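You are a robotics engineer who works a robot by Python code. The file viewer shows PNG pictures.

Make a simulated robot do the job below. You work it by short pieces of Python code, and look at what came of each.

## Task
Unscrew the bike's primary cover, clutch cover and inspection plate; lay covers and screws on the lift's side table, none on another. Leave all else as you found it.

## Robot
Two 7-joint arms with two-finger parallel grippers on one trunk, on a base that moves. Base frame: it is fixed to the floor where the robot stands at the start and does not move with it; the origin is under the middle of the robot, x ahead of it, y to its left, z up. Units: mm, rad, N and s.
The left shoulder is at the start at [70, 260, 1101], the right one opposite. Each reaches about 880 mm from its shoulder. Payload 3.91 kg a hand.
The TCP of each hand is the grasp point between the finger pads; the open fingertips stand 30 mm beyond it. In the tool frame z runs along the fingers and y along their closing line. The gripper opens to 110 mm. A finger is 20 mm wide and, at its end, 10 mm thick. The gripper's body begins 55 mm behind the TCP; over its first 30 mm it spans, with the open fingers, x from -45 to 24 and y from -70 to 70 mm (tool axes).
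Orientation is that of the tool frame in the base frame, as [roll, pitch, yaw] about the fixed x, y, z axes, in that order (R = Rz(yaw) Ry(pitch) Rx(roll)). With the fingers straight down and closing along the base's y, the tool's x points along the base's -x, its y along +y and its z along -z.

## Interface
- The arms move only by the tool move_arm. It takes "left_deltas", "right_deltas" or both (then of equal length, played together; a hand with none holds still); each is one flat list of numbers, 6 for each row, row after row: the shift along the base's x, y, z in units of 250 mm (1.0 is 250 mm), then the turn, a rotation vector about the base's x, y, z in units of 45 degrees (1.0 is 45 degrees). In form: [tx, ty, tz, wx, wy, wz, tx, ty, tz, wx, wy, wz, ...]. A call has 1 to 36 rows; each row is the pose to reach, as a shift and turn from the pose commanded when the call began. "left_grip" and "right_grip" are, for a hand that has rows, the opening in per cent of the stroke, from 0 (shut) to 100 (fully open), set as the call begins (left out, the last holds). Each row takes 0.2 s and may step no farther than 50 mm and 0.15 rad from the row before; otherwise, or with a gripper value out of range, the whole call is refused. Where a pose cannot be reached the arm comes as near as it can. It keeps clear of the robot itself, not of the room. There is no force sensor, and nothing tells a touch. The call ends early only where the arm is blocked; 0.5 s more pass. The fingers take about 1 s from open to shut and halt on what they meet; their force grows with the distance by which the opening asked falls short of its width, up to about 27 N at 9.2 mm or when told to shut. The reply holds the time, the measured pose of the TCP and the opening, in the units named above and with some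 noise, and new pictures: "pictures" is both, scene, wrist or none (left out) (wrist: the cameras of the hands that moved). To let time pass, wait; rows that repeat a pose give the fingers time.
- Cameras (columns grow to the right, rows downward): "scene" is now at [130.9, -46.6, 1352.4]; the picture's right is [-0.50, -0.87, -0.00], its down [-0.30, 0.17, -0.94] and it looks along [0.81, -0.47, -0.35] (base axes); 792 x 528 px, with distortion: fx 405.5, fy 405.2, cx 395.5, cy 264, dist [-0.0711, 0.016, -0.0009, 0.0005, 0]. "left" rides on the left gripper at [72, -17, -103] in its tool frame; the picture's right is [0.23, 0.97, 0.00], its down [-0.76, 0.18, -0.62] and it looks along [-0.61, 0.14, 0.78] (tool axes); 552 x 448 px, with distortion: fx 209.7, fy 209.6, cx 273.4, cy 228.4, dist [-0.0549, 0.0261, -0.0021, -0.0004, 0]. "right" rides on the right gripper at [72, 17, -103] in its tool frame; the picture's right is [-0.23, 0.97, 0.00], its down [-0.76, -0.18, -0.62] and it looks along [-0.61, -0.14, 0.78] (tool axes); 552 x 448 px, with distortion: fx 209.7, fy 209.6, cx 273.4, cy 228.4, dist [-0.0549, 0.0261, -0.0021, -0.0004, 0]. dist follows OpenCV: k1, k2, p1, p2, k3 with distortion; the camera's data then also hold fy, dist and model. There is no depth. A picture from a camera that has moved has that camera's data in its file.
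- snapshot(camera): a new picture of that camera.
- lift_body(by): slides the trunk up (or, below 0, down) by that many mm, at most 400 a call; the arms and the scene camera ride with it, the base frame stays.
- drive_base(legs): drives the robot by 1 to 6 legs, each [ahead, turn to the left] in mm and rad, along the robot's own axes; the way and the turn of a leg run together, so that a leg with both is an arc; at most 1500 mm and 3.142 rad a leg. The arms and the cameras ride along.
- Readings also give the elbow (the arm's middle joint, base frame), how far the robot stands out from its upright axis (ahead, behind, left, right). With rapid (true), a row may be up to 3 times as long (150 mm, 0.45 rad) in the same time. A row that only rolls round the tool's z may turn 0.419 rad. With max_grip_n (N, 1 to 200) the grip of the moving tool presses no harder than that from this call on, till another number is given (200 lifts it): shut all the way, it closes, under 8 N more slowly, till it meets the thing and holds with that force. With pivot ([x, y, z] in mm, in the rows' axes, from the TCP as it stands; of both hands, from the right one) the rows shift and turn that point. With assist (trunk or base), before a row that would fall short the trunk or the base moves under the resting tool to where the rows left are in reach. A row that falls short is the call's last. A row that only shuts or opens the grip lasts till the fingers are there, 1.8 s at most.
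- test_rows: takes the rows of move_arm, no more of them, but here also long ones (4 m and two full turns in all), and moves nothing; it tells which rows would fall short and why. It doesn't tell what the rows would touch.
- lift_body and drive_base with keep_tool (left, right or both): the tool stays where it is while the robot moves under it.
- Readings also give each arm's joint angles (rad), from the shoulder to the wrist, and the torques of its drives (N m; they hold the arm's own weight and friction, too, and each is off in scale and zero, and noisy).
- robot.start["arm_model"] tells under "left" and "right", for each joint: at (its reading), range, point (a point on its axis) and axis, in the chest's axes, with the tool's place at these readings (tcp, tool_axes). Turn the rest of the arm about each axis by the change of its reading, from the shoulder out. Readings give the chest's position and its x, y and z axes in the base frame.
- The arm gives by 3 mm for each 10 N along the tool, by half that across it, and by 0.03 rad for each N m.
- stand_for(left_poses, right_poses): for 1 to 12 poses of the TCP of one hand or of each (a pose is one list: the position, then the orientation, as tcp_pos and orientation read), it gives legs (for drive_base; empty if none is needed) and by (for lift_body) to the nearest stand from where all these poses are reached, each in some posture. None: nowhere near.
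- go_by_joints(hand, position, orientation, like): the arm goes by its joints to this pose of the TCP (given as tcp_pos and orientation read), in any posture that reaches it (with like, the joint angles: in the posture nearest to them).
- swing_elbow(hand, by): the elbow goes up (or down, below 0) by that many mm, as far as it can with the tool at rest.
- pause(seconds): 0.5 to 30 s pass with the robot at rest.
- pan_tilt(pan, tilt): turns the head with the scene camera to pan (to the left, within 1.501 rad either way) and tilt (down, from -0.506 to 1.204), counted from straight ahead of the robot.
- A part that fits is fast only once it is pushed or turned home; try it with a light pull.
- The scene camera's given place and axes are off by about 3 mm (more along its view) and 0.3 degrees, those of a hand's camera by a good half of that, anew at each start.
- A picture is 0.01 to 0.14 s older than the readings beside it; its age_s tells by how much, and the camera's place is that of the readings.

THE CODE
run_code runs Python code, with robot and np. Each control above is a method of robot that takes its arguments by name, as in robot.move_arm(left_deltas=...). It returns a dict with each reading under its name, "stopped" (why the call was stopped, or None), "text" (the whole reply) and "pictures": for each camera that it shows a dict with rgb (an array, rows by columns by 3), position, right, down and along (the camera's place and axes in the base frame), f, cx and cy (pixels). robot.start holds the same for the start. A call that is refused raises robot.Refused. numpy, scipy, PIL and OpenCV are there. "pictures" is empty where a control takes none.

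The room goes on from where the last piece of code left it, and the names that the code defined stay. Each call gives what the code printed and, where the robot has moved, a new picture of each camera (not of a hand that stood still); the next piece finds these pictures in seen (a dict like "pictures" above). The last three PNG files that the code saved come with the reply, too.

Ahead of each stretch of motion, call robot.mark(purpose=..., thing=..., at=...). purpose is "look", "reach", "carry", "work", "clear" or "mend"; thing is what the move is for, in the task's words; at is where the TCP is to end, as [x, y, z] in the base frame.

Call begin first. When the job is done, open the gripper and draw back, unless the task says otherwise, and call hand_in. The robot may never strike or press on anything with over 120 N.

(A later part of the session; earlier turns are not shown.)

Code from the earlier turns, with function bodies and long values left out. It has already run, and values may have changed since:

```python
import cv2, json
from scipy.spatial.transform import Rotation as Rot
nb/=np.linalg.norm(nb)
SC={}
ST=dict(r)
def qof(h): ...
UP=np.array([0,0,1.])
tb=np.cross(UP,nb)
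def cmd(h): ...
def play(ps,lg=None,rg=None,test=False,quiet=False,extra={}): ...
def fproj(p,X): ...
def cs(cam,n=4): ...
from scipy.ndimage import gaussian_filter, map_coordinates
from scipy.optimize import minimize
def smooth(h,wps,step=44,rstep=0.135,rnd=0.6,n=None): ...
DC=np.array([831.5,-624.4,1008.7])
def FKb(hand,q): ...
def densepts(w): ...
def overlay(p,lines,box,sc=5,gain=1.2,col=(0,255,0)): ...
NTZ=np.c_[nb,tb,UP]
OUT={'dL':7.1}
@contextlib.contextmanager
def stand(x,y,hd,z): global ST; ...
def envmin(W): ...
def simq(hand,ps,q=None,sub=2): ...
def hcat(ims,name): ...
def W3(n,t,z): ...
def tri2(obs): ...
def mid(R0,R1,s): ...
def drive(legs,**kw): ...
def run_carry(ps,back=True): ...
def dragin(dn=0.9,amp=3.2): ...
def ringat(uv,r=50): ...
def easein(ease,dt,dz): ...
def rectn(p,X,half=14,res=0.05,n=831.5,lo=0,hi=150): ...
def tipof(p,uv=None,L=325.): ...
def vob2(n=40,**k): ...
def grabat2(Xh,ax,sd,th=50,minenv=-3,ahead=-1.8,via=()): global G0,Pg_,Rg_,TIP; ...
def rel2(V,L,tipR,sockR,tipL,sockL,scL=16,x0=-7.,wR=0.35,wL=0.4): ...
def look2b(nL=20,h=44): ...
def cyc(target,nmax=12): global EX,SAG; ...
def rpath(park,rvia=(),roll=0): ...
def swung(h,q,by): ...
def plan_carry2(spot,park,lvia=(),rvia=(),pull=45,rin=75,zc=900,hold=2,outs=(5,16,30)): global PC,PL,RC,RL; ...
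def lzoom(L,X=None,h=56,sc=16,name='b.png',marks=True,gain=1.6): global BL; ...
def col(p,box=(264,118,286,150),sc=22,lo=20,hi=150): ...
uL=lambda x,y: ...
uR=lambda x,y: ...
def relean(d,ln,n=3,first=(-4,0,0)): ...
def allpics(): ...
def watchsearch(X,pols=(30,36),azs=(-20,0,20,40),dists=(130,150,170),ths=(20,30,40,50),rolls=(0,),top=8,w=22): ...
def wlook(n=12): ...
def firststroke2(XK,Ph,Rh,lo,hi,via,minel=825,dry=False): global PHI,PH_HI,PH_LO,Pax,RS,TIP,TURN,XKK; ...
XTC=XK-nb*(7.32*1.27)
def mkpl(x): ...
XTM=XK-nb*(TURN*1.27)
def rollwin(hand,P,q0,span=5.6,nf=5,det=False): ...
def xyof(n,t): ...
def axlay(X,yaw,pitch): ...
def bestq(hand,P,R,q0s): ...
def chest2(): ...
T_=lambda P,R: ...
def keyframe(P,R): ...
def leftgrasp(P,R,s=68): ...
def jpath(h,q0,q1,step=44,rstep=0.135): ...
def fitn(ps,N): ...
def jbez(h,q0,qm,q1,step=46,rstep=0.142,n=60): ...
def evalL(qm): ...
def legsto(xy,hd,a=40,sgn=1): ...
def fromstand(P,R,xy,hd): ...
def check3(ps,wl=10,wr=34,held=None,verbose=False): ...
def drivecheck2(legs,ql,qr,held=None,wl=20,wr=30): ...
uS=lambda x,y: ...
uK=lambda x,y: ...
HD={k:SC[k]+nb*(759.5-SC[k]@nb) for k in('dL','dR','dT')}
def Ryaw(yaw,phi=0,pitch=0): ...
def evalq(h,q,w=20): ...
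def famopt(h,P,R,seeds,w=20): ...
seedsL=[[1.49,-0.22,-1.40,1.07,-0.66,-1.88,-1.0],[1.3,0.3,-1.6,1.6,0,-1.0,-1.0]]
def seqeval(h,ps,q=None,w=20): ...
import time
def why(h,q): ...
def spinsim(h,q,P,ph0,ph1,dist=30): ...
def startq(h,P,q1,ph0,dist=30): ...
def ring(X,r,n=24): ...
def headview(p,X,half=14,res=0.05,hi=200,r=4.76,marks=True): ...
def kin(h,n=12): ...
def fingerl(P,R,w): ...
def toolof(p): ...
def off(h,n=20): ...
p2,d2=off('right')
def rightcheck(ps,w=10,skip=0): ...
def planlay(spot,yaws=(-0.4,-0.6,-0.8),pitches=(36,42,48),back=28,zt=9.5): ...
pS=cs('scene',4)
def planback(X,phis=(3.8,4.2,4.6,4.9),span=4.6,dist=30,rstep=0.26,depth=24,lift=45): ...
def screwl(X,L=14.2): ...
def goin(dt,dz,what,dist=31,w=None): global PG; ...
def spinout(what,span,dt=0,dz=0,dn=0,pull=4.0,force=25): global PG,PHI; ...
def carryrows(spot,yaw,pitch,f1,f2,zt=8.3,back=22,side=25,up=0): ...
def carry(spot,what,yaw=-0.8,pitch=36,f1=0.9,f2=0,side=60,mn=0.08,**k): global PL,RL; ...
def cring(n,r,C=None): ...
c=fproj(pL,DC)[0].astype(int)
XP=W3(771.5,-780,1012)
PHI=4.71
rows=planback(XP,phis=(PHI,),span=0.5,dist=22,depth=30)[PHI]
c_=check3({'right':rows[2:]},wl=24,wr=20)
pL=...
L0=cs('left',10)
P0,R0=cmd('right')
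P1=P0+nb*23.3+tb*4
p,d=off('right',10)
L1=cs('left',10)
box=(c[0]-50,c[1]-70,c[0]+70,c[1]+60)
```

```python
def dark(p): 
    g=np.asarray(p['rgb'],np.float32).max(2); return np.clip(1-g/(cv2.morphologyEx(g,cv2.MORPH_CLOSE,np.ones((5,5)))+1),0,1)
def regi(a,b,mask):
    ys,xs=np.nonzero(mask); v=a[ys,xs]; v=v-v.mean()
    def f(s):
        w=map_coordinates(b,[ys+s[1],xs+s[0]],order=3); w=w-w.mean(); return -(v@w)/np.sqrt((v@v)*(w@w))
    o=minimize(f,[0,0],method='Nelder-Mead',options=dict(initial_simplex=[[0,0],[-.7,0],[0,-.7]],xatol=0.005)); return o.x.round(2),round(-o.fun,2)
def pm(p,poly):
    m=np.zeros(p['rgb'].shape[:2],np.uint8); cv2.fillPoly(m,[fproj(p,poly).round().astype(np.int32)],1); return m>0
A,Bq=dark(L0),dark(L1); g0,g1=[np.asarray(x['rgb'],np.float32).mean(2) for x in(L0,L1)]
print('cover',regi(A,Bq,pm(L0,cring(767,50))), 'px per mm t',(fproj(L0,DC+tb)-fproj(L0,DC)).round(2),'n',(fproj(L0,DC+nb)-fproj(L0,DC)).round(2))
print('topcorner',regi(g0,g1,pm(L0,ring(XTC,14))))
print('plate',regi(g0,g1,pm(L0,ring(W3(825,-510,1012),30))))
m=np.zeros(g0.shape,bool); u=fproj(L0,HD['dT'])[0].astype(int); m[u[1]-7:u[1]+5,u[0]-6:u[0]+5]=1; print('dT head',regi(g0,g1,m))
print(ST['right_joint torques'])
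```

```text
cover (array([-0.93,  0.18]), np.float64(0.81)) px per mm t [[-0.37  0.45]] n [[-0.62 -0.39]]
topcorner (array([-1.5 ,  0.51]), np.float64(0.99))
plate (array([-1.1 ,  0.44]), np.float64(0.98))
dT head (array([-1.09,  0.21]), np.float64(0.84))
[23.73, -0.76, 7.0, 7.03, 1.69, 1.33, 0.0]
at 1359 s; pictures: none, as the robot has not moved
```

```python
def sweepd(W,X,dep=24):
    """distance of points to the volume swept by the rolling right hand on head X"""
    z=(W-X)@nb+dep; r=np.hypot((W-X)@tb,(W-X)@UP); o=[]
    for z0,z1,rr in((-55,30,27),(-88,-55,84),(-140,-85,106),(-300,-135,70)):
        d=np.c_[r-rr,np.maximum(z0-z,z-z1)]; o.append(np.linalg.norm(np.maximum(d,0),axis=1)+np.minimum(d.max(1),0))
    return np.min(o,0)
HP0=densepts(0); bodyi=HP0[:,2]<-10
def presspose(Xc,yaw,pitch,roll,w=0):
    R=Ryaw(yaw,roll,pitch); tips=np.array([[sx*10,sy*(w/2+8.5),29.3] for sx in(-1,1) for sy in(-1,1)])@R.T; n_=tips@nb; k=np.exp((n_-n_.max())/0.7); cpt=(tips*k[:,None]).sum(0)/k.sum(); cpt+=nb*(n_.max()-cpt@nb)
    return Xc-cpt,R
C=[]
for dt,dz in((0,0),(0,-15),(0,-30),(15,-15)):
  for yaw in(-50,-58,-66,-72):
    for pitch in(-30,-15,0,15):
      for roll in np.arange(-180,180,30):
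        P,R=presspose(W3(767,-702+dt,1009+dz),*np.radians([yaw,pitch,roll])); W=P+HP0@R.T
        a=sweepd(W,HD['dT']).min(); e=envmin(W[bodyi]).min()
        if a>8 and e>8: C.append((dt,dz,yaw,pitch,roll,round(a),round(e),P,R))
print(len(C))
import collections
for k,v in collections.Counter((c_[0],c_[1],c_[3]) for c_ in C).items(): print(k,v,[(x[2],int(x[4]),x[5],x[6]) for x in C if (x[0],x[1],x[3])==k][:14])
Xp,e=tri2([(pS,np.array([466.5,204])),(p2,np.array([386,104]))]); print((Xp@NTZ).round(),e)
```

```text
51
(0, 0, -30) 3 [(-58, -120, 10, 15), (-66, -120, 21, 13), (-66, 30, 11, 10)]
(0, 0, -15) 1 [(-72, -120, 16, 10)]
(0, -15, -30) 5 [(-50, -120, 9, 18), (-58, -150, 8, 11), (-66, -90, 14, 10), (-66, 90, 16, 12), (-66, 120, 14, 10)]
(0, -15, -15) 2 [(-66, -120, 16, 12), (-72, -120, 24, 9)]
(0, -15, 0) 1 [(-72, -120, 12, 8)]
(0, -30, -30) 18 [(-50, -150, 17, 21), (-50, -120, 19, 17), (-50, 90, 11, 23), (-58, -150, 22, 16), (-58, -90, 10, 19), (-58, -30, 13, 13), (-58, 0, 9, 12), (-58, 30, 14, 16), (-58, 60, 12, 17), (-58, 90, 19, 19), (-58, 150, 12, 13), (-66, -90, 21, 14), (-66, -60, 9, 10), (-66, 30, 27, 10)]
(0, -30, -15) 4 [(-58, -120, 12, 15), (-66, -120, 24, 8), (-66, -30, 9, 9), (-72, 120, 14, 9)]
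(0, -30, 0) 1 [(-66, -120, 12, 11)]
(15, -15, -30) 9 [(-50, -120, 20, 19), (-58, -150, 12, 9), (-58, -120, 30, 13), (-58, -90, 10, 15), (-58, 30, 16, 9), (-58, 60, 13, 13), (-58, 90, 13, 15), (-66, -90, 21, 10), (-66, 90, 26, 10)]
(15, -15, -15) 4 [(-58, -120, 13, 16), (-66, -120, 25, 11), (-72, -120, 33, 9), (-72, 60, 18, 9)]
(15, -15, 0) 2 [(-66, -120, 11, 15), (-72, -120, 20, 10)]
(15, -15, 15) 1 [(-72, -120, 8, 9)]
[ 894. -890. 1003.] [array([ 0.7, -0.6]), array([-1.6,  1.3])]
at 1359 s; pictures: none, as the robot has not moved
```

```python
def vpose(yaw,roll,w=70,dt=48,dz=0,n=773.7,inpl=0):
    """both fingertips' deepest edges on the flange; inpl: in-plane tilt of the hand (from above > 0)"""
    A=Rot.from_rotvec(nb*inpl).as_matrix(); R=A@Ryaw(yaw,roll,0); e=max((R@[s*10,0,30] for s in(-1,1)),key=lambda v:v@nb)
    return DC+nb*(n-DC@nb)+A@(tb*dt+UP*dz)-e,R
def rpinch(tilt,ang,r=90,n=774,roll=0):
    A=Rot.from_rotvec(-nb*ang).as_matrix(); R=A@Ryaw(np.pi/2-tilt,roll,0); return DC+nb*(n-DC@nb)-A@tb*r-R[:,2]*30,R
P,R=rpinch(np.radians(20),np.radians(42)); print((P@NTZ).round(),(R[:,2]@NTZ).round(2))
for yaw in(-50,-58,-66):
  for roll in(90,-90):
    for inpl in (0,12):
      P,R=vpose(np.radians(yaw),np.radians(roll),inpl=np.radians(inpl)); W=P+densepts(70)@R.T; print(yaw,roll,inpl,(R[:,2]@NTZ).round(2),'sweep',sweepd(W,HD['dT']).min().round(),'env',envmin(W[densepts(70)[:,2]<-10]).min().round(),famopt('left',P,R,seedsL[1:]))
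```

```text
[ 764. -790. 1088.] [ 0.34  0.7  -0.63]
-50 90 0 [ 0.64 -0.77  0.  ] sweep -22.0 env 28.0 (np.float64(0.12), np.float64(0.12), 19, 193, array([ 1.85,  0.22, -2.41,  1.8 ,  0.57, -1.17, -2.88]))
-50 90 12 [ 0.64 -0.75 -0.16] sweep -22.0 env 28.0 (np.float64(0.35), np.float64(0.35), 46, 237, array([ 1.95,  0.25, -2.22,  1.84, -0.2 , -1.06, -2.46]))
-50 -90 0 [ 0.64 -0.77  0.  ] sweep -4.0 env 28.0 (np.float64(0.42), np.float64(0.71), 50, 155, array([ 1.21,  0.4 , -1.53,  1.8 ,  0.58, -0.97, -0.65]))
-50 -90 12 [ 0.64 -0.75 -0.16] sweep -4.0 env 28.0 (np.float64(0.4), np.float64(0.67), 48, 157, array([ 1.14,  0.38, -1.19,  1.84, -0.01, -1.11, -0.55]))
-58 90 0 [ 0.53 -0.85  0.  ] sweep -9.0 env 25.0 (np.float64(0.06), np.float64(0.06), 9, 193, array([ 1.86,  0.26, -2.49,  1.79,  0.71, -0.97, -2.94]))
-58 90 12 [ 0.53 -0.83 -0.18] sweep -23.0 env 25.0 (np.float64(0.24), np.float64(0.24), 36, 241, array([ 1.98,  0.3 , -2.33,  1.84,  0.1 , -0.89, -2.64]))
-58 -90 0 [ 0.53 -0.85  0.  ] sweep 7.0 env 25.0 (np.float64(0.44), np.float64(0.7), 52, 147, array([ 1.11,  0.46, -1.32,  1.82,  0.29, -0.78, -0.56]))
-58 -90 12 [ 0.53 -0.83 -0.18] sweep 2.0 env 25.0 (np.float64(0.35), np.float64(0.68), 41, 140, array([ 1.07,  0.4 , -1.  ,  1.83, -0.29, -0.93, -0.46]))
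-66 90 0 [ 0.41 -0.91  0.  ] sweep 11.0 env 24.0 (np.float64(-0.01), np.float64(0.0), -1, 193, array([ 1.88,  0.28, -2.56,  1.76,  0.79, -0.78, -2.93]))
-66 90 12 [ 0.41 -0.89 -0.19] sweep -3.0 env 24.0 (np.float64(0.16), np.float64(0.16), 21, 244, array([ 1.99,  0.34, -2.41,  1.81,  0.28, -0.69, -2.74]))
-66 -90 0 [ 0.41 -0.91  0.  ] sweep 19.0 env 16.0 (np.float64(0.43), np.float64(0.72), 51, 144, array([ 1.08,  0.51, -1.22,  1.79,  0.09, -0.59, -0.48]))
-66 -90 12 [ 0.41 -0.89 -0.19] sweep 6.0 env 16.0 (np.float64(0.33), np.float64(0.71), 39, 130, array([ 1.03,  0.4 , -0.85,  1.8 , -0.5 , -0.75, -0.42]))
at 1359 s; pictures: none, as the robot has not moved
```

```python
t0=time.time()
PV,RV=vpose(np.radians(-64),np.radians(-90)); PRp,RRp=rpinch(np.radians(22),np.radians(42))
seedsR=[[1.5,0.6,-1.8,1.2,0,-1.5,0],[1.7,0.9,-2.0,1.0,0.6,-1.4,-0.5],[1.3,0.5,-1.4,1.2,0.3,-1.2,0]]
for n_,t_,hd,z_ in[(149,-309,-0.446,1110),(170,-340,-0.3,1110),(210,-340,-0.3,1110),(150,-340,-0.2,1110),(190,-370,-0.2,1110),(130,-380,-0.1,1110),(170,-380,-0.1,1110),(150,-340,-0.2,1170),(190,-380,-0.3,1170),(130,-340,-0.05,1170)]:
    with stand(*xyof(n_,t_),hd,z_):
        a=famopt('left',PV,RV,[[1.08,0.51,-1.22,1.79,0.09,-0.59,-0.48]]); b=famopt('right',PRp,RRp,seedsR)
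        w=[rollwin('right',X-nb*24,np.array([1.3,0.5,-1.6,1.6,0.3,-0.6,-0.8]),nf=3,span=5.2)[0] for X in(HD['dT'],SC['plL'],SC['plR'],XTM)]
    f=lambda a: None if a is None else (float(a[1]),a[2],a[3],a[4].tolist())
    print(n_,t_,hd,z_,'L',f(a),'R',f(b),w)
print(time.time()-t0)
```

```text
149 -309 -0.446 1110 L (0.72, 50, 140, [1.08, 0.48, -1.22, 1.8, 0.11, -0.64, -0.5]) R None [0.51, -0.07, 0.07, -0.06]
170 -340 -0.3 1110 L (0.73, 51, 152, [1.15, 0.38, -1.34, 1.79, 0.13, -0.62, -0.46]) R (0.55, 111, 390, [1.93, 0.38, -2.02, 0.75, -0.75, 1.18, -2.38]) [0.5, 0.16, 0.2, 0.16]
210 -340 -0.3 1110 L (0.62, 38, 157, [1.17, 0.37, -1.44, 1.89, 0.24, -0.74, -0.49]) R (0.64, 111, 390, [1.96, 0.54, -1.91, 1.04, -0.79, 1.02, -2.36]) [0.36, 0.22, 0.22, 0.32]
150 -340 -0.2 1110 L (0.64, 69, 145, [1.13, 0.24, -1.27, 1.62, 0.03, -0.49, -0.47]) R (0.57, 111, 390, [1.95, 0.49, -2.0, 0.79, -0.82, 1.13, -2.43]) [0.47, 0.28, 0.24, 0.27]
190 -370 -0.2 1110 L (0.69, 54, 148, [1.15, 0.32, -1.36, 1.82, 0.11, -0.62, -0.46]) R (0.69, 111, 390, [1.98, 0.67, -1.88, 1.19, -0.78, 0.89, -2.27]) [0.31, 0.18, 0.24, 0.21]
130 -380 -0.1 1110 L (0.62, 73, 167, [1.21, 0.22, -1.36, 1.55, 0.02, -0.37, -0.38]) R (0.64, 111, 390, [1.97, 0.65, -1.91, 1.0, -0.83, 0.95, -2.34]) [0.42, 0.31, 0.28, 0.34]
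170 -380 -0.1 1110 L (0.61, 71, 141, [1.13, 0.21, -1.29, 1.68, 0.0, -0.49, -0.47]) R (0.66, 111, 390, [2.01, 0.79, -1.9, 1.25, -0.78, 0.85, -2.25]) [0.28, 0.12, 0.24, 0.18]
150 -340 -0.2 1170 L (0.61, 73, 157, [0.99, 0.21, -1.24, 1.55, 0.09, -0.39, -0.62]) R (0.58, 111, 390, [1.86, 0.55, -1.98, 0.9, -0.69, 1.03, -2.38]) [0.51, 0.27, 0.29, 0.3]
190 -380 -0.3 1170 L (0.63, 59, 140, [0.9, 0.43, -1.23, 1.88, 0.19, -0.56, -0.69]) R None [0.44, 0.14, 0.17, 0.2]
130 -340 -0.05 1170 L (0.43, 61, 188, [1.26, 0.03, -1.66, 1.28, 0.26, -0.26, -0.27]) R (0.58, 111, 390, [1.9, 0.77, -1.97, 1.01, -0.77, 0.96, -2.42]) [0.44, 0.25, 0.45, 0.41]
15.405552864074707
at 1359 s; pictures: none, as the robot has not moved
```

```python
for n_,t_,hd,z_ in[(149,-309,-0.17,1110),(149,-309,-0.1,1110),(165,-317,-0.2,1110),(165,-317,-0.13,1110),(185,-325,-0.2,1110),(165,-317,-0.15,1150)]:
    with stand(*xyof(n_,t_),hd,z_):
        a=famopt('left',PV,RV,[[1.08,0.51,-1.22,1.79,0.09,-0.59,-0.48]]); b=famopt('right',PRp,RRp,seedsR+[[1.95,0.49,-2.0,0.79,-0.82,1.13,-2.43]])
        w=[rollwin('right',X-nb*24,np.array([1.3,0.5,-1.6,1.6,0.3,-0.6,-0.8]),nf=3,span=5.2)[0] for X in(HD['dT'],SC['plL'],SC['plR'],XTM,XTC)]
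        PL_,RL_=axlay(W3(474,-1035,729),-0.9,np.radians(38)); l=famopt('right',PL_,RL_,[[1.33,0.86,-1.92,1.57,-0.33,-0.9,-0.92]])
    print(n_,t_,hd,z_,'L',f(a),'R',f(b),w,'lay',f(l))
```

```text
149 -309 -0.17 1110 L (0.53, 64, 164, [1.2, 0.13, -1.36, 1.48, 0.07, -0.45, -0.42]) R (0.47, 111, 390, [1.95, 0.49, -2.1, 0.65, -0.87, 1.26, -2.53]) [0.48, 0.37, 0.3, 0.36, 0.4] lay (0.64, 74, 68, [0.24, 1.28, -0.69, 1.87, -0.35, -1.08, -1.12])
149 -309 -0.1 1110 L (0.45, 56, 185, [1.31, 0.04, -1.53, 1.39, 0.14, -0.4, -0.28]) R (0.49, 111, 390, [2.0, 0.66, -2.07, 0.82, -0.86, 1.16, -2.5]) [0.41, 0.37, 0.31, 0.48, 0.45] lay (0.6, 74, 68, [0.17, 1.41, -0.76, 1.91, -0.28, -1.06, -0.99])
165 -317 -0.2 1110 L (0.58, 67, 142, [1.13, 0.18, -1.28, 1.59, 0.05, -0.52, -0.5]) R (0.53, 111, 390, [1.97, 0.53, -2.04, 0.8, -0.82, 1.17, -2.46]) [0.44, 0.36, 0.27, 0.34, 0.32] lay (0.6, 74, 68, [0.24, 1.27, -0.7, 1.91, -0.34, -1.11, -1.15])
165 -317 -0.13 1110 L (0.5, 63, 161, [1.2, 0.1, -1.37, 1.51, 0.07, -0.47, -0.43]) R (0.53, 111, 390, [2.0, 0.67, -2.0, 0.92, -0.88, 1.08, -2.48]) [0.38, 0.27, 0.28, 0.43, 0.42] lay (0.57, 74, 68, [0.17, 1.4, -0.76, 1.95, -0.26, -1.09, -1.03])
185 -325 -0.2 1110 L (0.59, 56, 136, [1.11, 0.19, -1.29, 1.68, 0.07, -0.58, -0.52]) R (0.59, 111, 390, [1.99, 0.63, -1.98, 0.99, -0.81, 1.06, -2.4]) [0.36, 0.23, 0.27, 0.38, 0.32] lay (0.54, 74, 68, [0.21, 1.33, -0.75, 1.97, -0.26, -1.12, -1.13])
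165 -317 -0.15 1150 L (0.51, 67, 162, [1.08, 0.11, -1.33, 1.49, 0.11, -0.43, -0.56]) R (0.57, 111, 390, [1.93, 0.68, -2.0, 0.96, -0.78, 1.04, -2.44]) [0.41, 0.23, 0.44, 0.42, 0.47] lay (0.66, 74, 68, [0.18, 1.3, -0.84, 1.85, -0.04, -1.07, -1.24])
at 1359 s; pictures: none, as the robot has not moved
```

```python
P0,R0=cmd('right'); Ph=HD['dT']-nb*(24+31)+tb*1.5
rows=[(P0-nb*8-tb*3,R0)]+smooth('right',[(P0-nb*30+tb*8+UP*8,R0),(Ph,R0)],step=30)[1:]
c_=check3({'right':rows[1:]},wl=24,wr=19)
robot.mark(purpose='reach',thing='clutch cover screw (top)',at=[float(v) for v in HD['dT']-nb*24])
r=play({'right':rows},rg=19)
r=drive([[12,0.285]],keep_tool='both')
print(ST['chest position'],(np.array(ST['left_elbow'])@NTZ).round(),(np.array(ST['right_elbow'])@NTZ).round())
```

```text
rows 3 {'arms': 61.0, 'envL': 90.0, 'envR': 21.0, 'forearms': 100.0, 'furn': 145.0, 'mgL': 0.42, 'mgR': 0.32} qL [ 2.03  0.6  -1.54  2.08 -1.05 -0.28 -0.65] qR [ 1.06  0.44 -0.95  1.87 -0.17 -0.76  2.68]
right t 1360.5 pos [ 767.6 -630.7 1074.8] err [-1.6 -1.5 -1.1] rot err [-0.002 -0.002 -0.004] w 19.1 q [ 1.05  0.44 -0.94  1.87 -0.17 -0.76  2.67]
base [ 158. -315.] -0.163
left t 1364.1 pos [ 726.4 -459.5 1117.8] err [-0.5  1.3 -1.4] rot err [-0.003  0.002  0.006] w 23.7 q [ 1.97  0.27 -1.51  1.84 -0.92 -0.22 -0.83]
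right t 1364.1 pos [ 769.3 -628.8 1074. ] err [ 0.1  0.4 -1.9] rot err [-0.001 -0.003  0.006] w 19.1 q [ 0.9   0.86 -0.8   2.19 -0.14 -0.92  2.78]
[190.8, -297.4, 1112.7] [ 643.  -98. 1258.] [ 305. -904.  967.]
at 1364 s; pictures: scene, right
```

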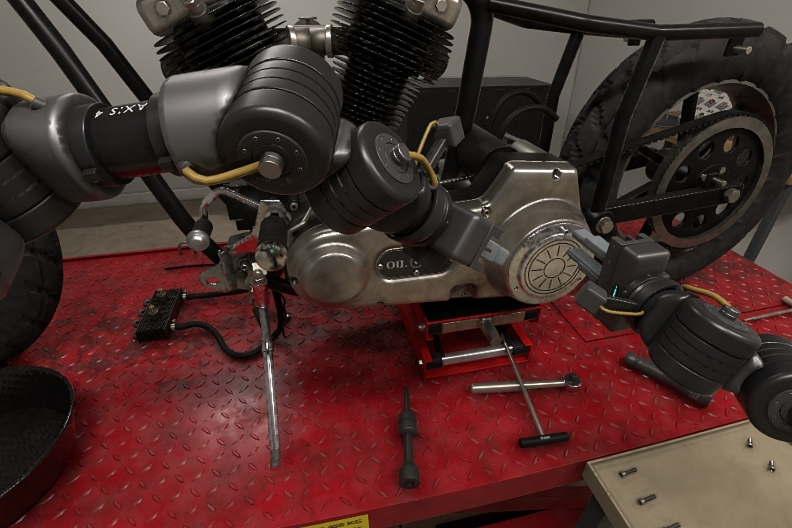

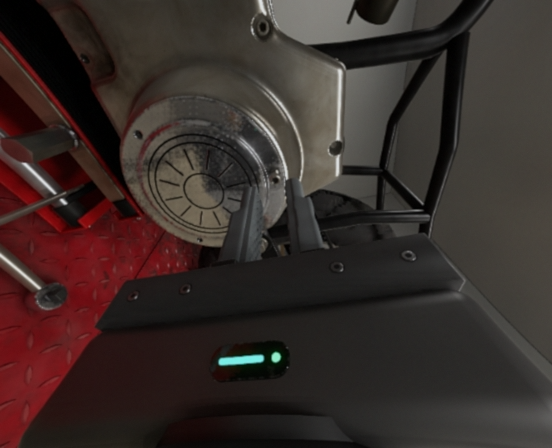

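```python
PV,RV=vpose(np.radians(-64),np.radians(-90),w=70,dt=48,dz=-2)
P0,R0=cmd('left')
for via in (None,(660,-520,1060),(640,-540,1040)):
    wp=([] if via is None else [(W3(*via),mid(R0,RV,0.5))])+[(PV-nb*45+tb*20,mid(R0,RV,0.93)),(PV-nb*16,RV)]
    ps={'left':smooth('left',wp)}; check3(ps,wl=70,wr=19); Q=check3.Q['left']; print('   elbow',(FKb('left',Q[-1])[2][3]@NTZ).round())
    Q2=simq('left',[(PV+nb*4,RV),(PV+nb*4-tb*40+UP*18,RV)],Q[-1]); print('   press',[np.round(evalq('left',q),2) for q in Q2])
spinsim('right',qof('right'),HD['dT']-nb*24,PHI,PHI-5.5);
```

```text
rows 14 {'arms': 30.0, 'envL': 2.0, 'envR': 24.0, 'forearms': 20.0, 'furn': 144.0, 'mgL': 0.52, 'mgR': 0.22} qL [ 1.13  0.12 -1.31  1.57  0.07 -0.52 -0.51] qR [ 0.9   0.86 -0.8   2.19 -0.14 -0.92  2.78]
   elbow [ 635. -154.  959.]
   press [array([  0.52,  67.97, 149.58]), array([  0.42,  66.35, 166.01])]
rows 14 {'arms': 33.0, 'envL': 2.0, 'envR': 24.0, 'forearms': 42.0, 'furn': 145.0, 'mgL': 0.47, 'mgR': 0.22} qL [ 1.13  0.12 -1.32  1.57  0.07 -0.52 -0.5 ] qR [ 0.9   0.86 -0.8   2.19 -0.14 -0.92  2.78]
   elbow [ 635. -154.  960.]
   press [array([  0.52,  67.75, 150.  ]), array([  0.42,  66.09, 166.39])]
rows 14 {'arms': 20.0, 'envL': 2.0, 'envR': 24.0, 'forearms': 50.0, 'furn': 144.0, 'mgL': 0.46, 'mgR': 0.22} qL [ 1.13  0.12 -1.32  1.57  0.07 -0.52 -0.51] qR [ 0.9   0.86 -0.8   2.19 -0.14 -0.92  2.78]
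   elbow [ 635. -154.  959.]
   press [array([  0.52,  67.9 , 149.71]), array([  0.42,  66.27, 166.13])]
spin: mg 0.23 forearm 141 furn 167 [ 0.93  0.8  -0.81  2.09 -0.14 -0.88  2.75] [ 1.46  0.94 -1.61  2.09  0.21 -0.89 -2.54]
at 1364 s; pictures: none, as the robot has not moved
```

```python
OUT.pop('dL',None); OUT.pop('dR',None)
wp=[(W3(660,-520,1060),mid(R0,RV,0.5)),(PV-nb*45+tb*20,mid(R0,RV,0.93)),(PV-nb*14,RV)]
ps={'left':smooth('left',wp)}; c_=check3(ps,wl=70,wr=19)
if c_[1]>3:
    robot.mark(purpose='reach',thing='clutch cover',at=[float(v) for v in PV])
    r=play(ps,lg=70)
    pL,d=off('left',10); pR=cs('right',10); Pt,Rt=toolof(pL)
    def tipsq(P,R,w): return [P+np.array([[10,s*w/2,30],[10,s*(w/2+10),30],[-10,s*(w/2+10),30],[-10,s*w/2,30],[10,s*w/2,30]])@R.T for s in(-1,1)]
    L=[cring(767,50),cring(773.7,75.5)]+tipsq(Pt,Rt,70)
    overlay(pR,L,(90,40,350,270),4).save('a.png'); overlay(pL,L,(130,80,400,270),4).save('b.png')
    Pr_,Rr_=toolof(pR); ax=Pr_+Rr_[:,2]*(759.5-Pr_@nb); print((ax@NTZ).round(1)); headview(pR,ax).save('c.png')
```

```text
rows 14 {'arms': 34.0, 'envL': 6.0, 'envR': 24.0, 'forearms': 42.0, 'furn': 145.0, 'mgL': 0.47, 'mgR': 0.22} qL [ 1.14  0.12 -1.32  1.57  0.07 -0.52 -0.5 ] qR [ 0.9   0.86 -0.8   2.19 -0.14 -0.92  2.78]
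left t 1367.9 pos [ 794.2 -554.3 1006.4] err [-1.2  2.7 -0.3] rot err [ 0.002  0.003 -0.002] w 69.8 q [ 1.13  0.13 -1.31  1.57  0.06 -0.52 -0.5 ]
left avg TCP [ 736.  -629.8 1006.9] - cmd [-1.55  1.8   0.16]
[ 759.5 -699.5 1075.5]
at 1368 s; pictures: scene, left, a.png, b.png, c.png
```

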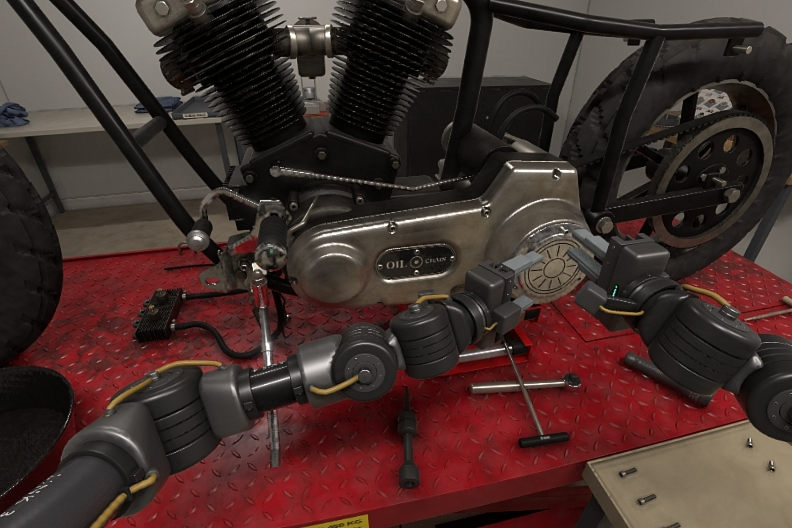

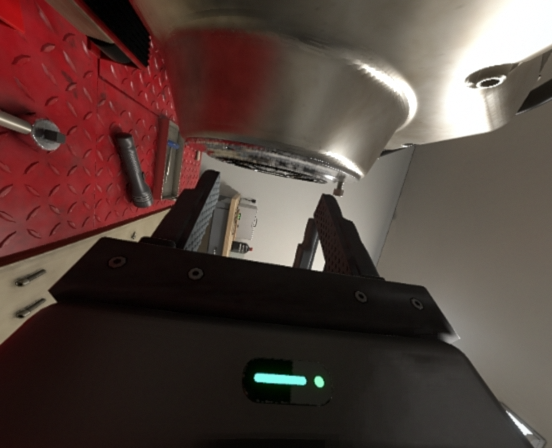

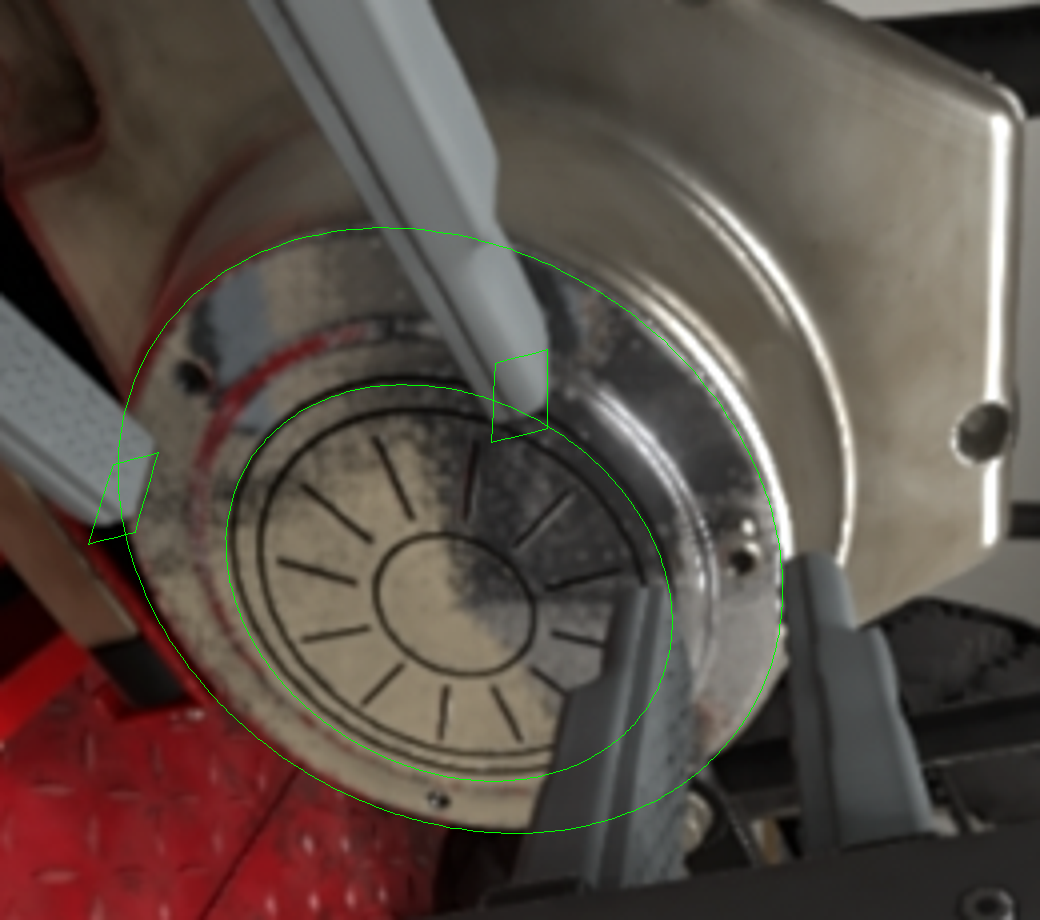

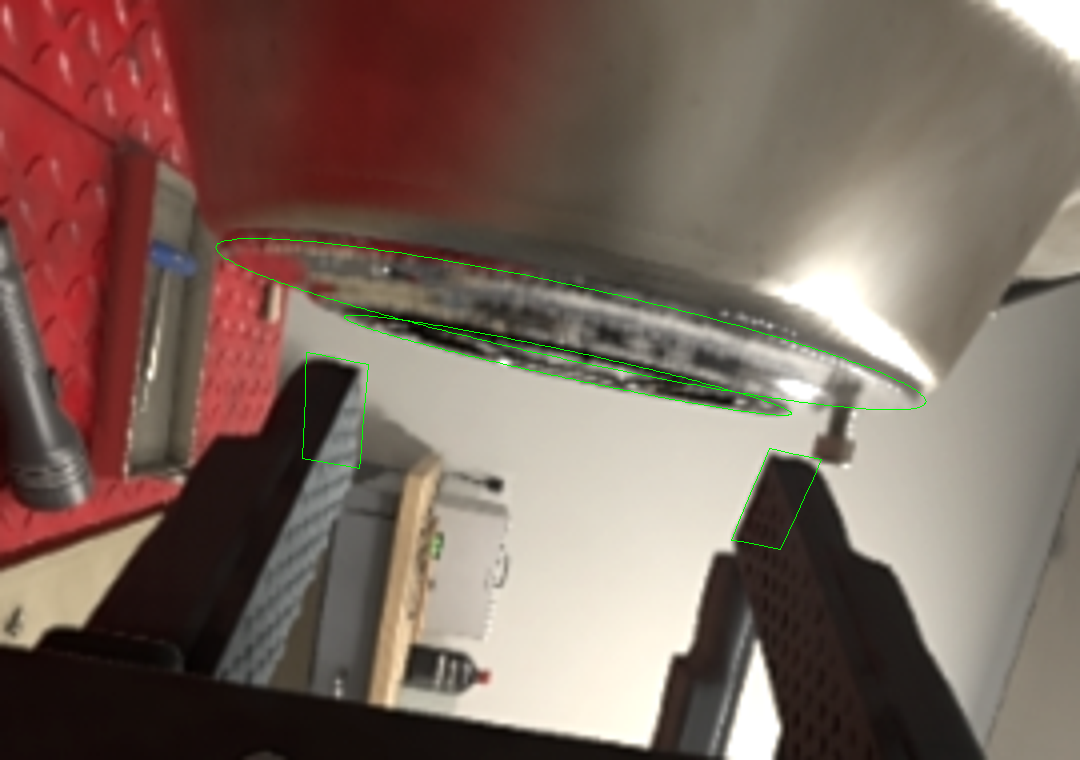

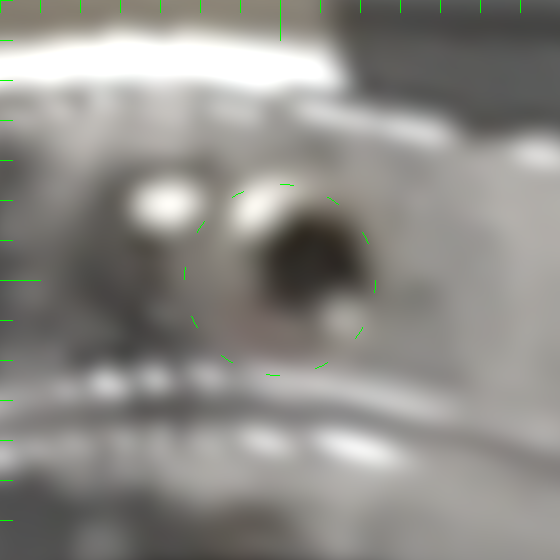

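```python
P0,R0=cmd('left'); PLp=P0+nb*21.0-tb*2.5
Pr,Rr=cmd('right'); dR_=-tb*1.6+UP*0.9
robot.mark(purpose='work',thing='clutch cover (hold) and its top screw',at=[float(v) for v in PLp])
r=play({'left':[(P0+(PLp-P0)*s,R0) for s in(0.4,0.7,0.85,0.95,1)],'right':[(Pr+nb*31.5*s+dR_*k,Rr) for s,k in((0.2,0.5),(0.5,1),(0.8,1),(0.95,1),(1,1))]})
pL,d=off('left',12); p,d2=off('right',12); Pt,Rt=toolof(p); ax=Pt+Rt[:,2]*24; print((ax@NTZ).round(1))
hcat([headview(p,ax),overlay(p,[],(90,40,350,270),3)],'a.png'); overlay(pL,[],(170,110,380,230),6).save('b.png'); print(ST['left_joint torques'])
```

```text
left t 1370.0 pos [ 810.5 -558.4 1007.1] err [-6.  -0.9  0.4] rot err [-0.     0.001 -0.015] w 69.8 q [ 1.15  0.12 -1.3   1.5   0.04 -0.44 -0.48]
right t 1370.0 pos [ 800.5 -628.7 1074.5] err [-0.2 -1.  -2.3] rot err [-0.001 -0.003  0.006] w 19.1 q [ 0.93  0.79 -0.8   2.08 -0.14 -0.87  2.74]
left avg TCP [ 750.5 -634.4 1007.9] - cmd [-8.08 -0.38  1.16]
right avg TCP [ 736.1 -702.9 1076.4] - cmd [ 0.12 -0.52 -0.45]
[ 760.1 -702.9 1076.5]
[22.89, 1.65, 8.17, -0.08, 2.74, -1.22, 0.02]
at 1370 s; pictures: scene, right, left, a.png, b.png
```

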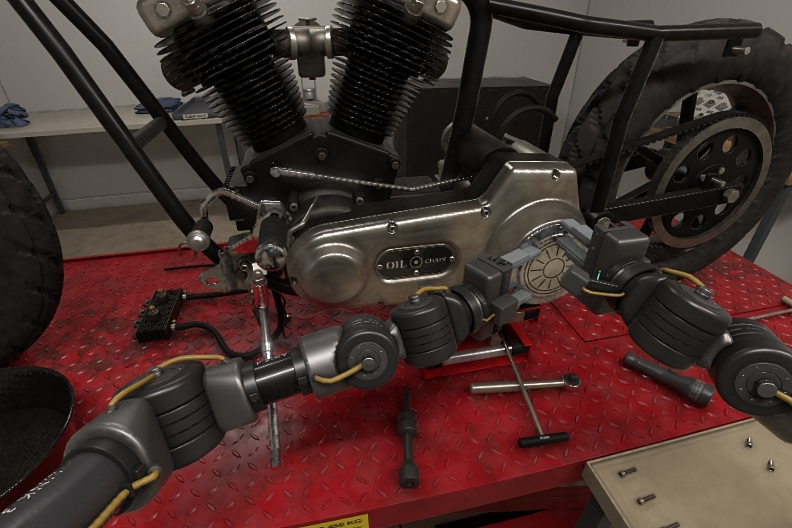

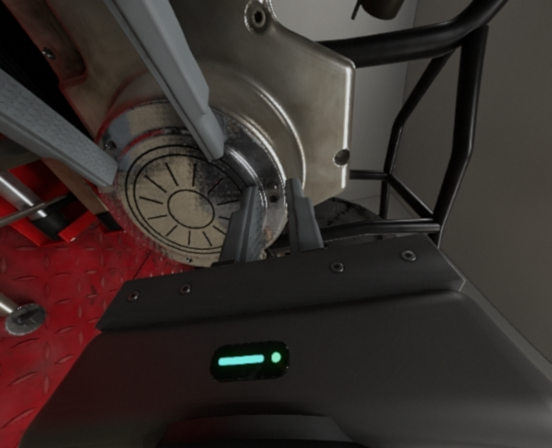

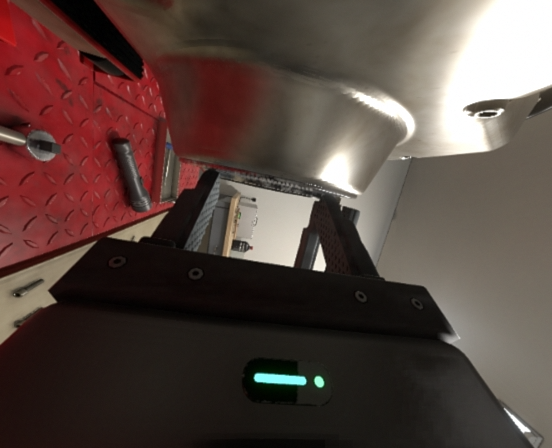

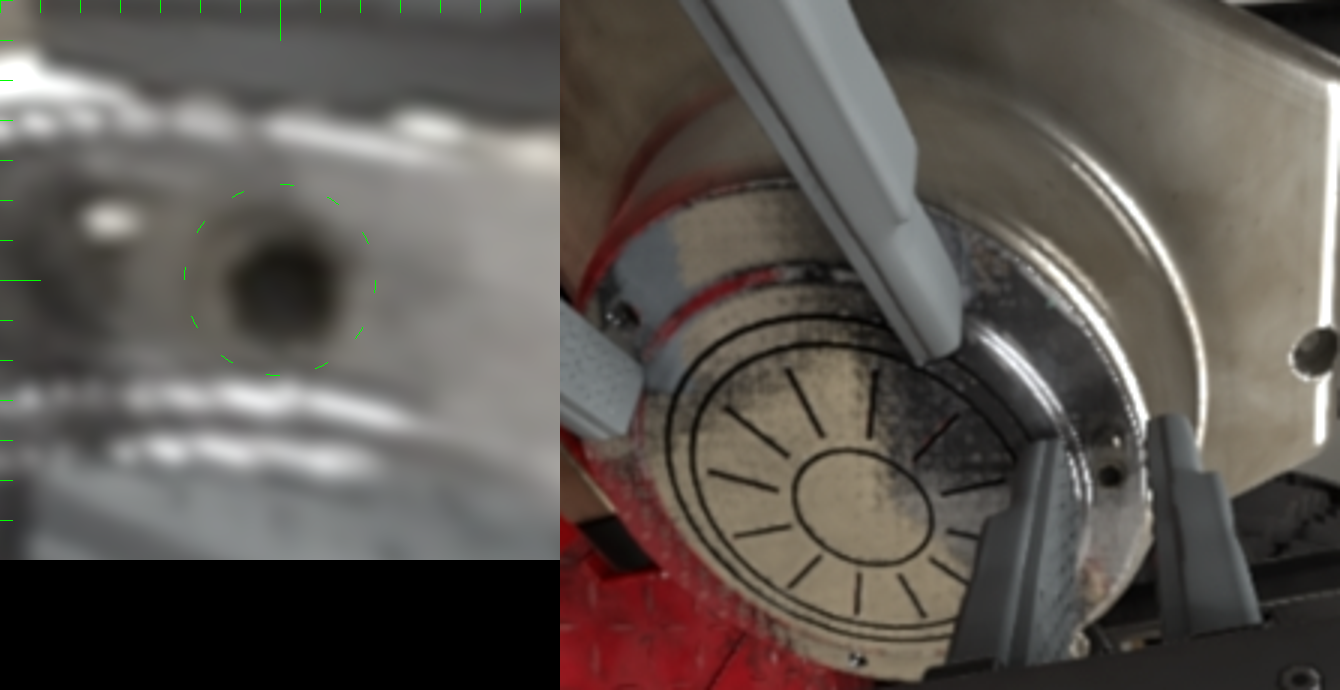

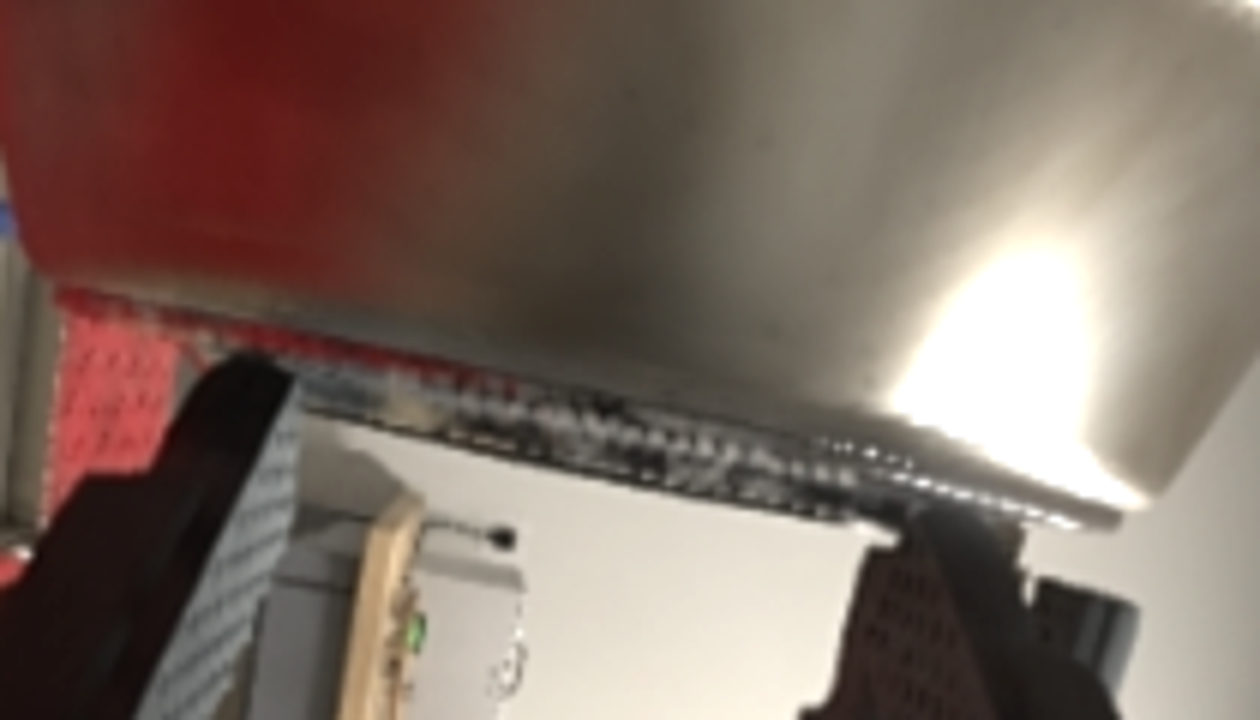

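```python
Pl,Rl=toolof(pL); s_=sweepd(Pl+densepts(70)@Rl.T,ax).min(); print('sweep clearance',s_.round())
if s_>6:
    L0=cs('left',8)
    pa,pb=spinout('clutch cover screw (top)',5.3,dt=-0.2,dz=-0.3); L1,d=off('left',8)
    hcat([overlay(pa,[],(235,160,315,240),7),overlay(pb,[],(235,160,315,240),7)],'a.png')
    hcat([overlay(L0,[],(170,130,380,250),4),overlay(L1,[],(170,130,380,250),4)],'b.png')
```

```text
sweep clearance 16.0
w 8.8
right avg TCP [ 736.  -702.4 1076. ] - cmd [-0.02  0.2  -0.56]
mg 0.43
right t 1374.3 pos [ 796.2 -628.2 1075.2] err [ 0.5  0.2 -1.3] rot err [-0.002 -0.008 -0.004] w 8.8 q [ 1.44  0.94 -1.58  2.1   0.22 -0.89 -2.37]
right avg TCP [ 729.6 -702.9 1076.7] - cmd [-1.33 -0.27  0.15]
left avg TCP [ 750.5 -634.4 1007.8] - cmd [-8.07 -0.38  1.15]
at 1374 s; pictures: scene, right, a.png, b.png
```

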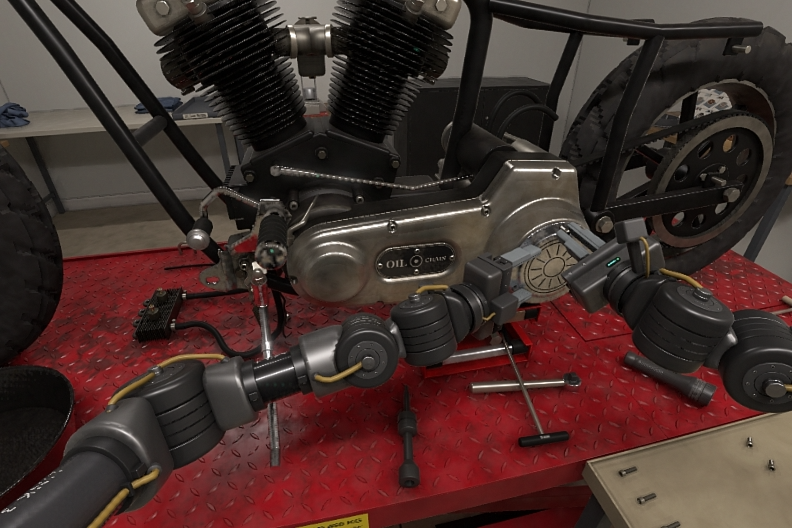

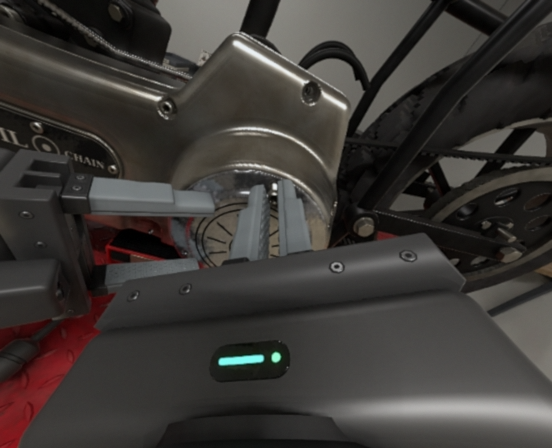

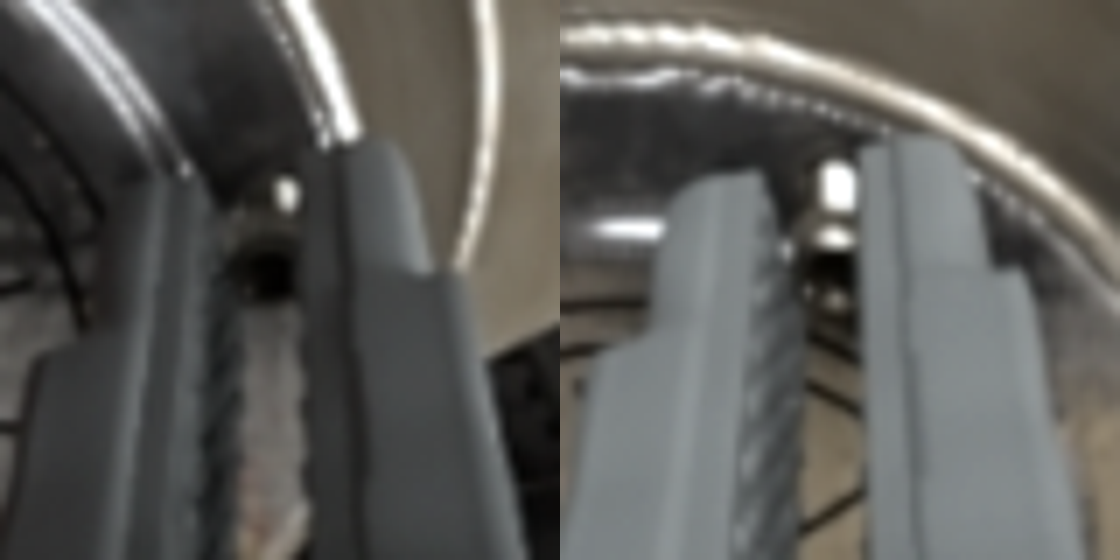

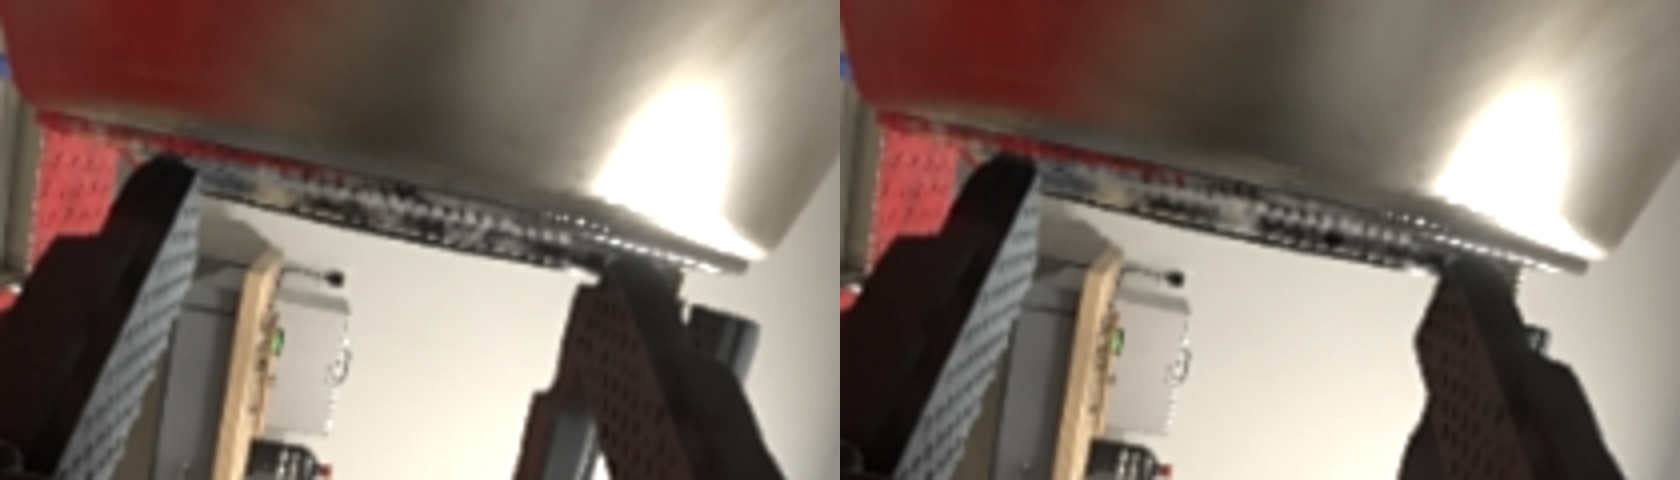

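```python
for yaw,pt,f1,f2,side in((-0.8,36,0.5,0.1,80),(-0.8,42,0.6,0.0,100),(-1.0,38,0.6,0.0,100),(-1.0,45,0.6,0.0,120),(-0.6,38,0.6,0.0,120)):
    rows,PL,RL=carryrows((474,-1035),yaw,pt,f1,f2,side=side); print(yaw,pt,end=' '); check3({'right':rows},wl=70,wr=9); print('   elbow',(FKb('right',check3.Q['right'][-1])[2][3]@NTZ).round())
```

```text
-0.8 36 rows 21 {'arms': 29.0, 'envL': -9.0, 'envR': -7.0, 'forearms': 68.0, 'furn': 62.0, 'mgL': 0.52, 'mgR': 0.21} qL [ 1.15  0.12 -1.3   1.5   0.03 -0.45 -0.48] qR [ 1.11  1.41 -1.9   1.91  0.03 -0.99 -1.12]
   elbow [ 138. -959. 1064.]
-0.8 42 rows 21 {'arms': 29.0, 'envL': -9.0, 'envR': -7.0, 'forearms': 70.0, 'furn': 79.0, 'mgL': 0.52, 'mgR': 0.26} qL [ 1.15  0.12 -1.3   1.5   0.03 -0.45 -0.48] qR [ 1.17  1.42 -1.83  1.9  -0.31 -0.91 -0.92]
   elbow [ 140. -960. 1071.]
-1.0 38 rows 22 {'arms': 29.0, 'envL': -9.0, 'envR': -7.0, 'forearms': 70.0, 'furn': 68.0, 'mgL': 0.52, 'mgR': 0.24} qL [ 1.15  0.12 -1.3   1.5   0.03 -0.45 -0.48] qR [ 1.21  1.31 -1.84  1.89 -0.59 -1.13 -0.52]
   elbow [ 180. -958. 1060.]
-1.0 45 rows 22 {'arms': 29.0, 'envL': -9.0, 'envR': -7.0, 'forearms': 70.0, 'furn': 87.0, 'mgL': 0.52, 'mgR': 0.27} qL [ 1.15  0.12 -1.3   1.5   0.03 -0.45 -0.48] qR [ 1.26  1.31 -1.79  1.85 -0.8  -0.97 -0.41]
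   elbow [ 184. -959. 1067.]
-0.6 38 rows 21 {'arms': 29.0, 'envL': -9.0, 'envR': -7.0, 'forearms': 70.0, 'furn': 68.0, 'mgL': 0.52, 'mgR': 0.31} qL [ 1.15  0.12 -1.3   1.5   0.03 -0.45 -0.48] qR [ 1.08  1.48 -1.89  1.88  0.1  -0.74 -1.3 ]
   elbow [ 114. -958. 1074.]
at 1374 s; pictures: none, as the robot has not moved
```

```python
OUT.pop('dT',None)
def carry(spot,what,yaw=-0.8,pitch=36,f1=0.9,f2=0,side=60,mn=0.08,wl=24,**k):
    global PL,RL
    rows,PL,RL=carryrows(spot,yaw,pitch,f1,f2,side=side,**k); c_=check3({'right':rows},wl=wl,wr=9)
    if c_[0]<15 or c_[3]<15 or c_[4]<30 or c_[6]<mn: print('NOT MOVED'); return False
    robot.mark(purpose='carry',thing=what+' to the side table',at=[float(v) for v in PL])
    r=play({'right':rows}); p,d=off('right',4); overlay(p,[],(155,100,355,260),5).save('a.png'); return True
carry((474,-1035),'clutch cover screw (top)',yaw=-0.7,pitch=37,f1=0.55,f2=0.05,side=105,wl=70,zt=8.8)
L1,d=off('left',8); hcat([overlay(L0,[],(170,130,380,250),4),overlay(L1,[],(170,130,380,250),4)],'b.png')
pS=cs('scene',6); overlay(pS,[cring(767,50)],(480,190,620,320),7).save('c.png')
```

```text
rows 21 {'arms': 29.0, 'envL': -9.0, 'envR': -7.0, 'forearms': 70.0, 'furn': 66.0, 'mgL': 0.52, 'mgR': 0.26} qL [ 1.15  0.12 -1.3   1.5   0.03 -0.45 -0.48] qR [ 1.09  1.45 -1.89  1.9   0.08 -0.87 -1.22]
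right t 1378.9 pos [ 553.2 -968.3  748.1] err [-0.7  0.4  0.8] rot err [-0.011 -0.01  -0.003] w 8.8 q [ 1.07  1.44 -1.89  1.9   0.14 -0.88 -1.25]
right avg TCP [  456.6 -1018.1   749.3] - cmd [-0.67 -0.23  1.91]
left avg TCP [ 750.5 -633.9 1007.8] - cmd [-8.07  0.11  1.14]
at 1379 s; pictures: scene, right, a.png, b.png, c.png
```

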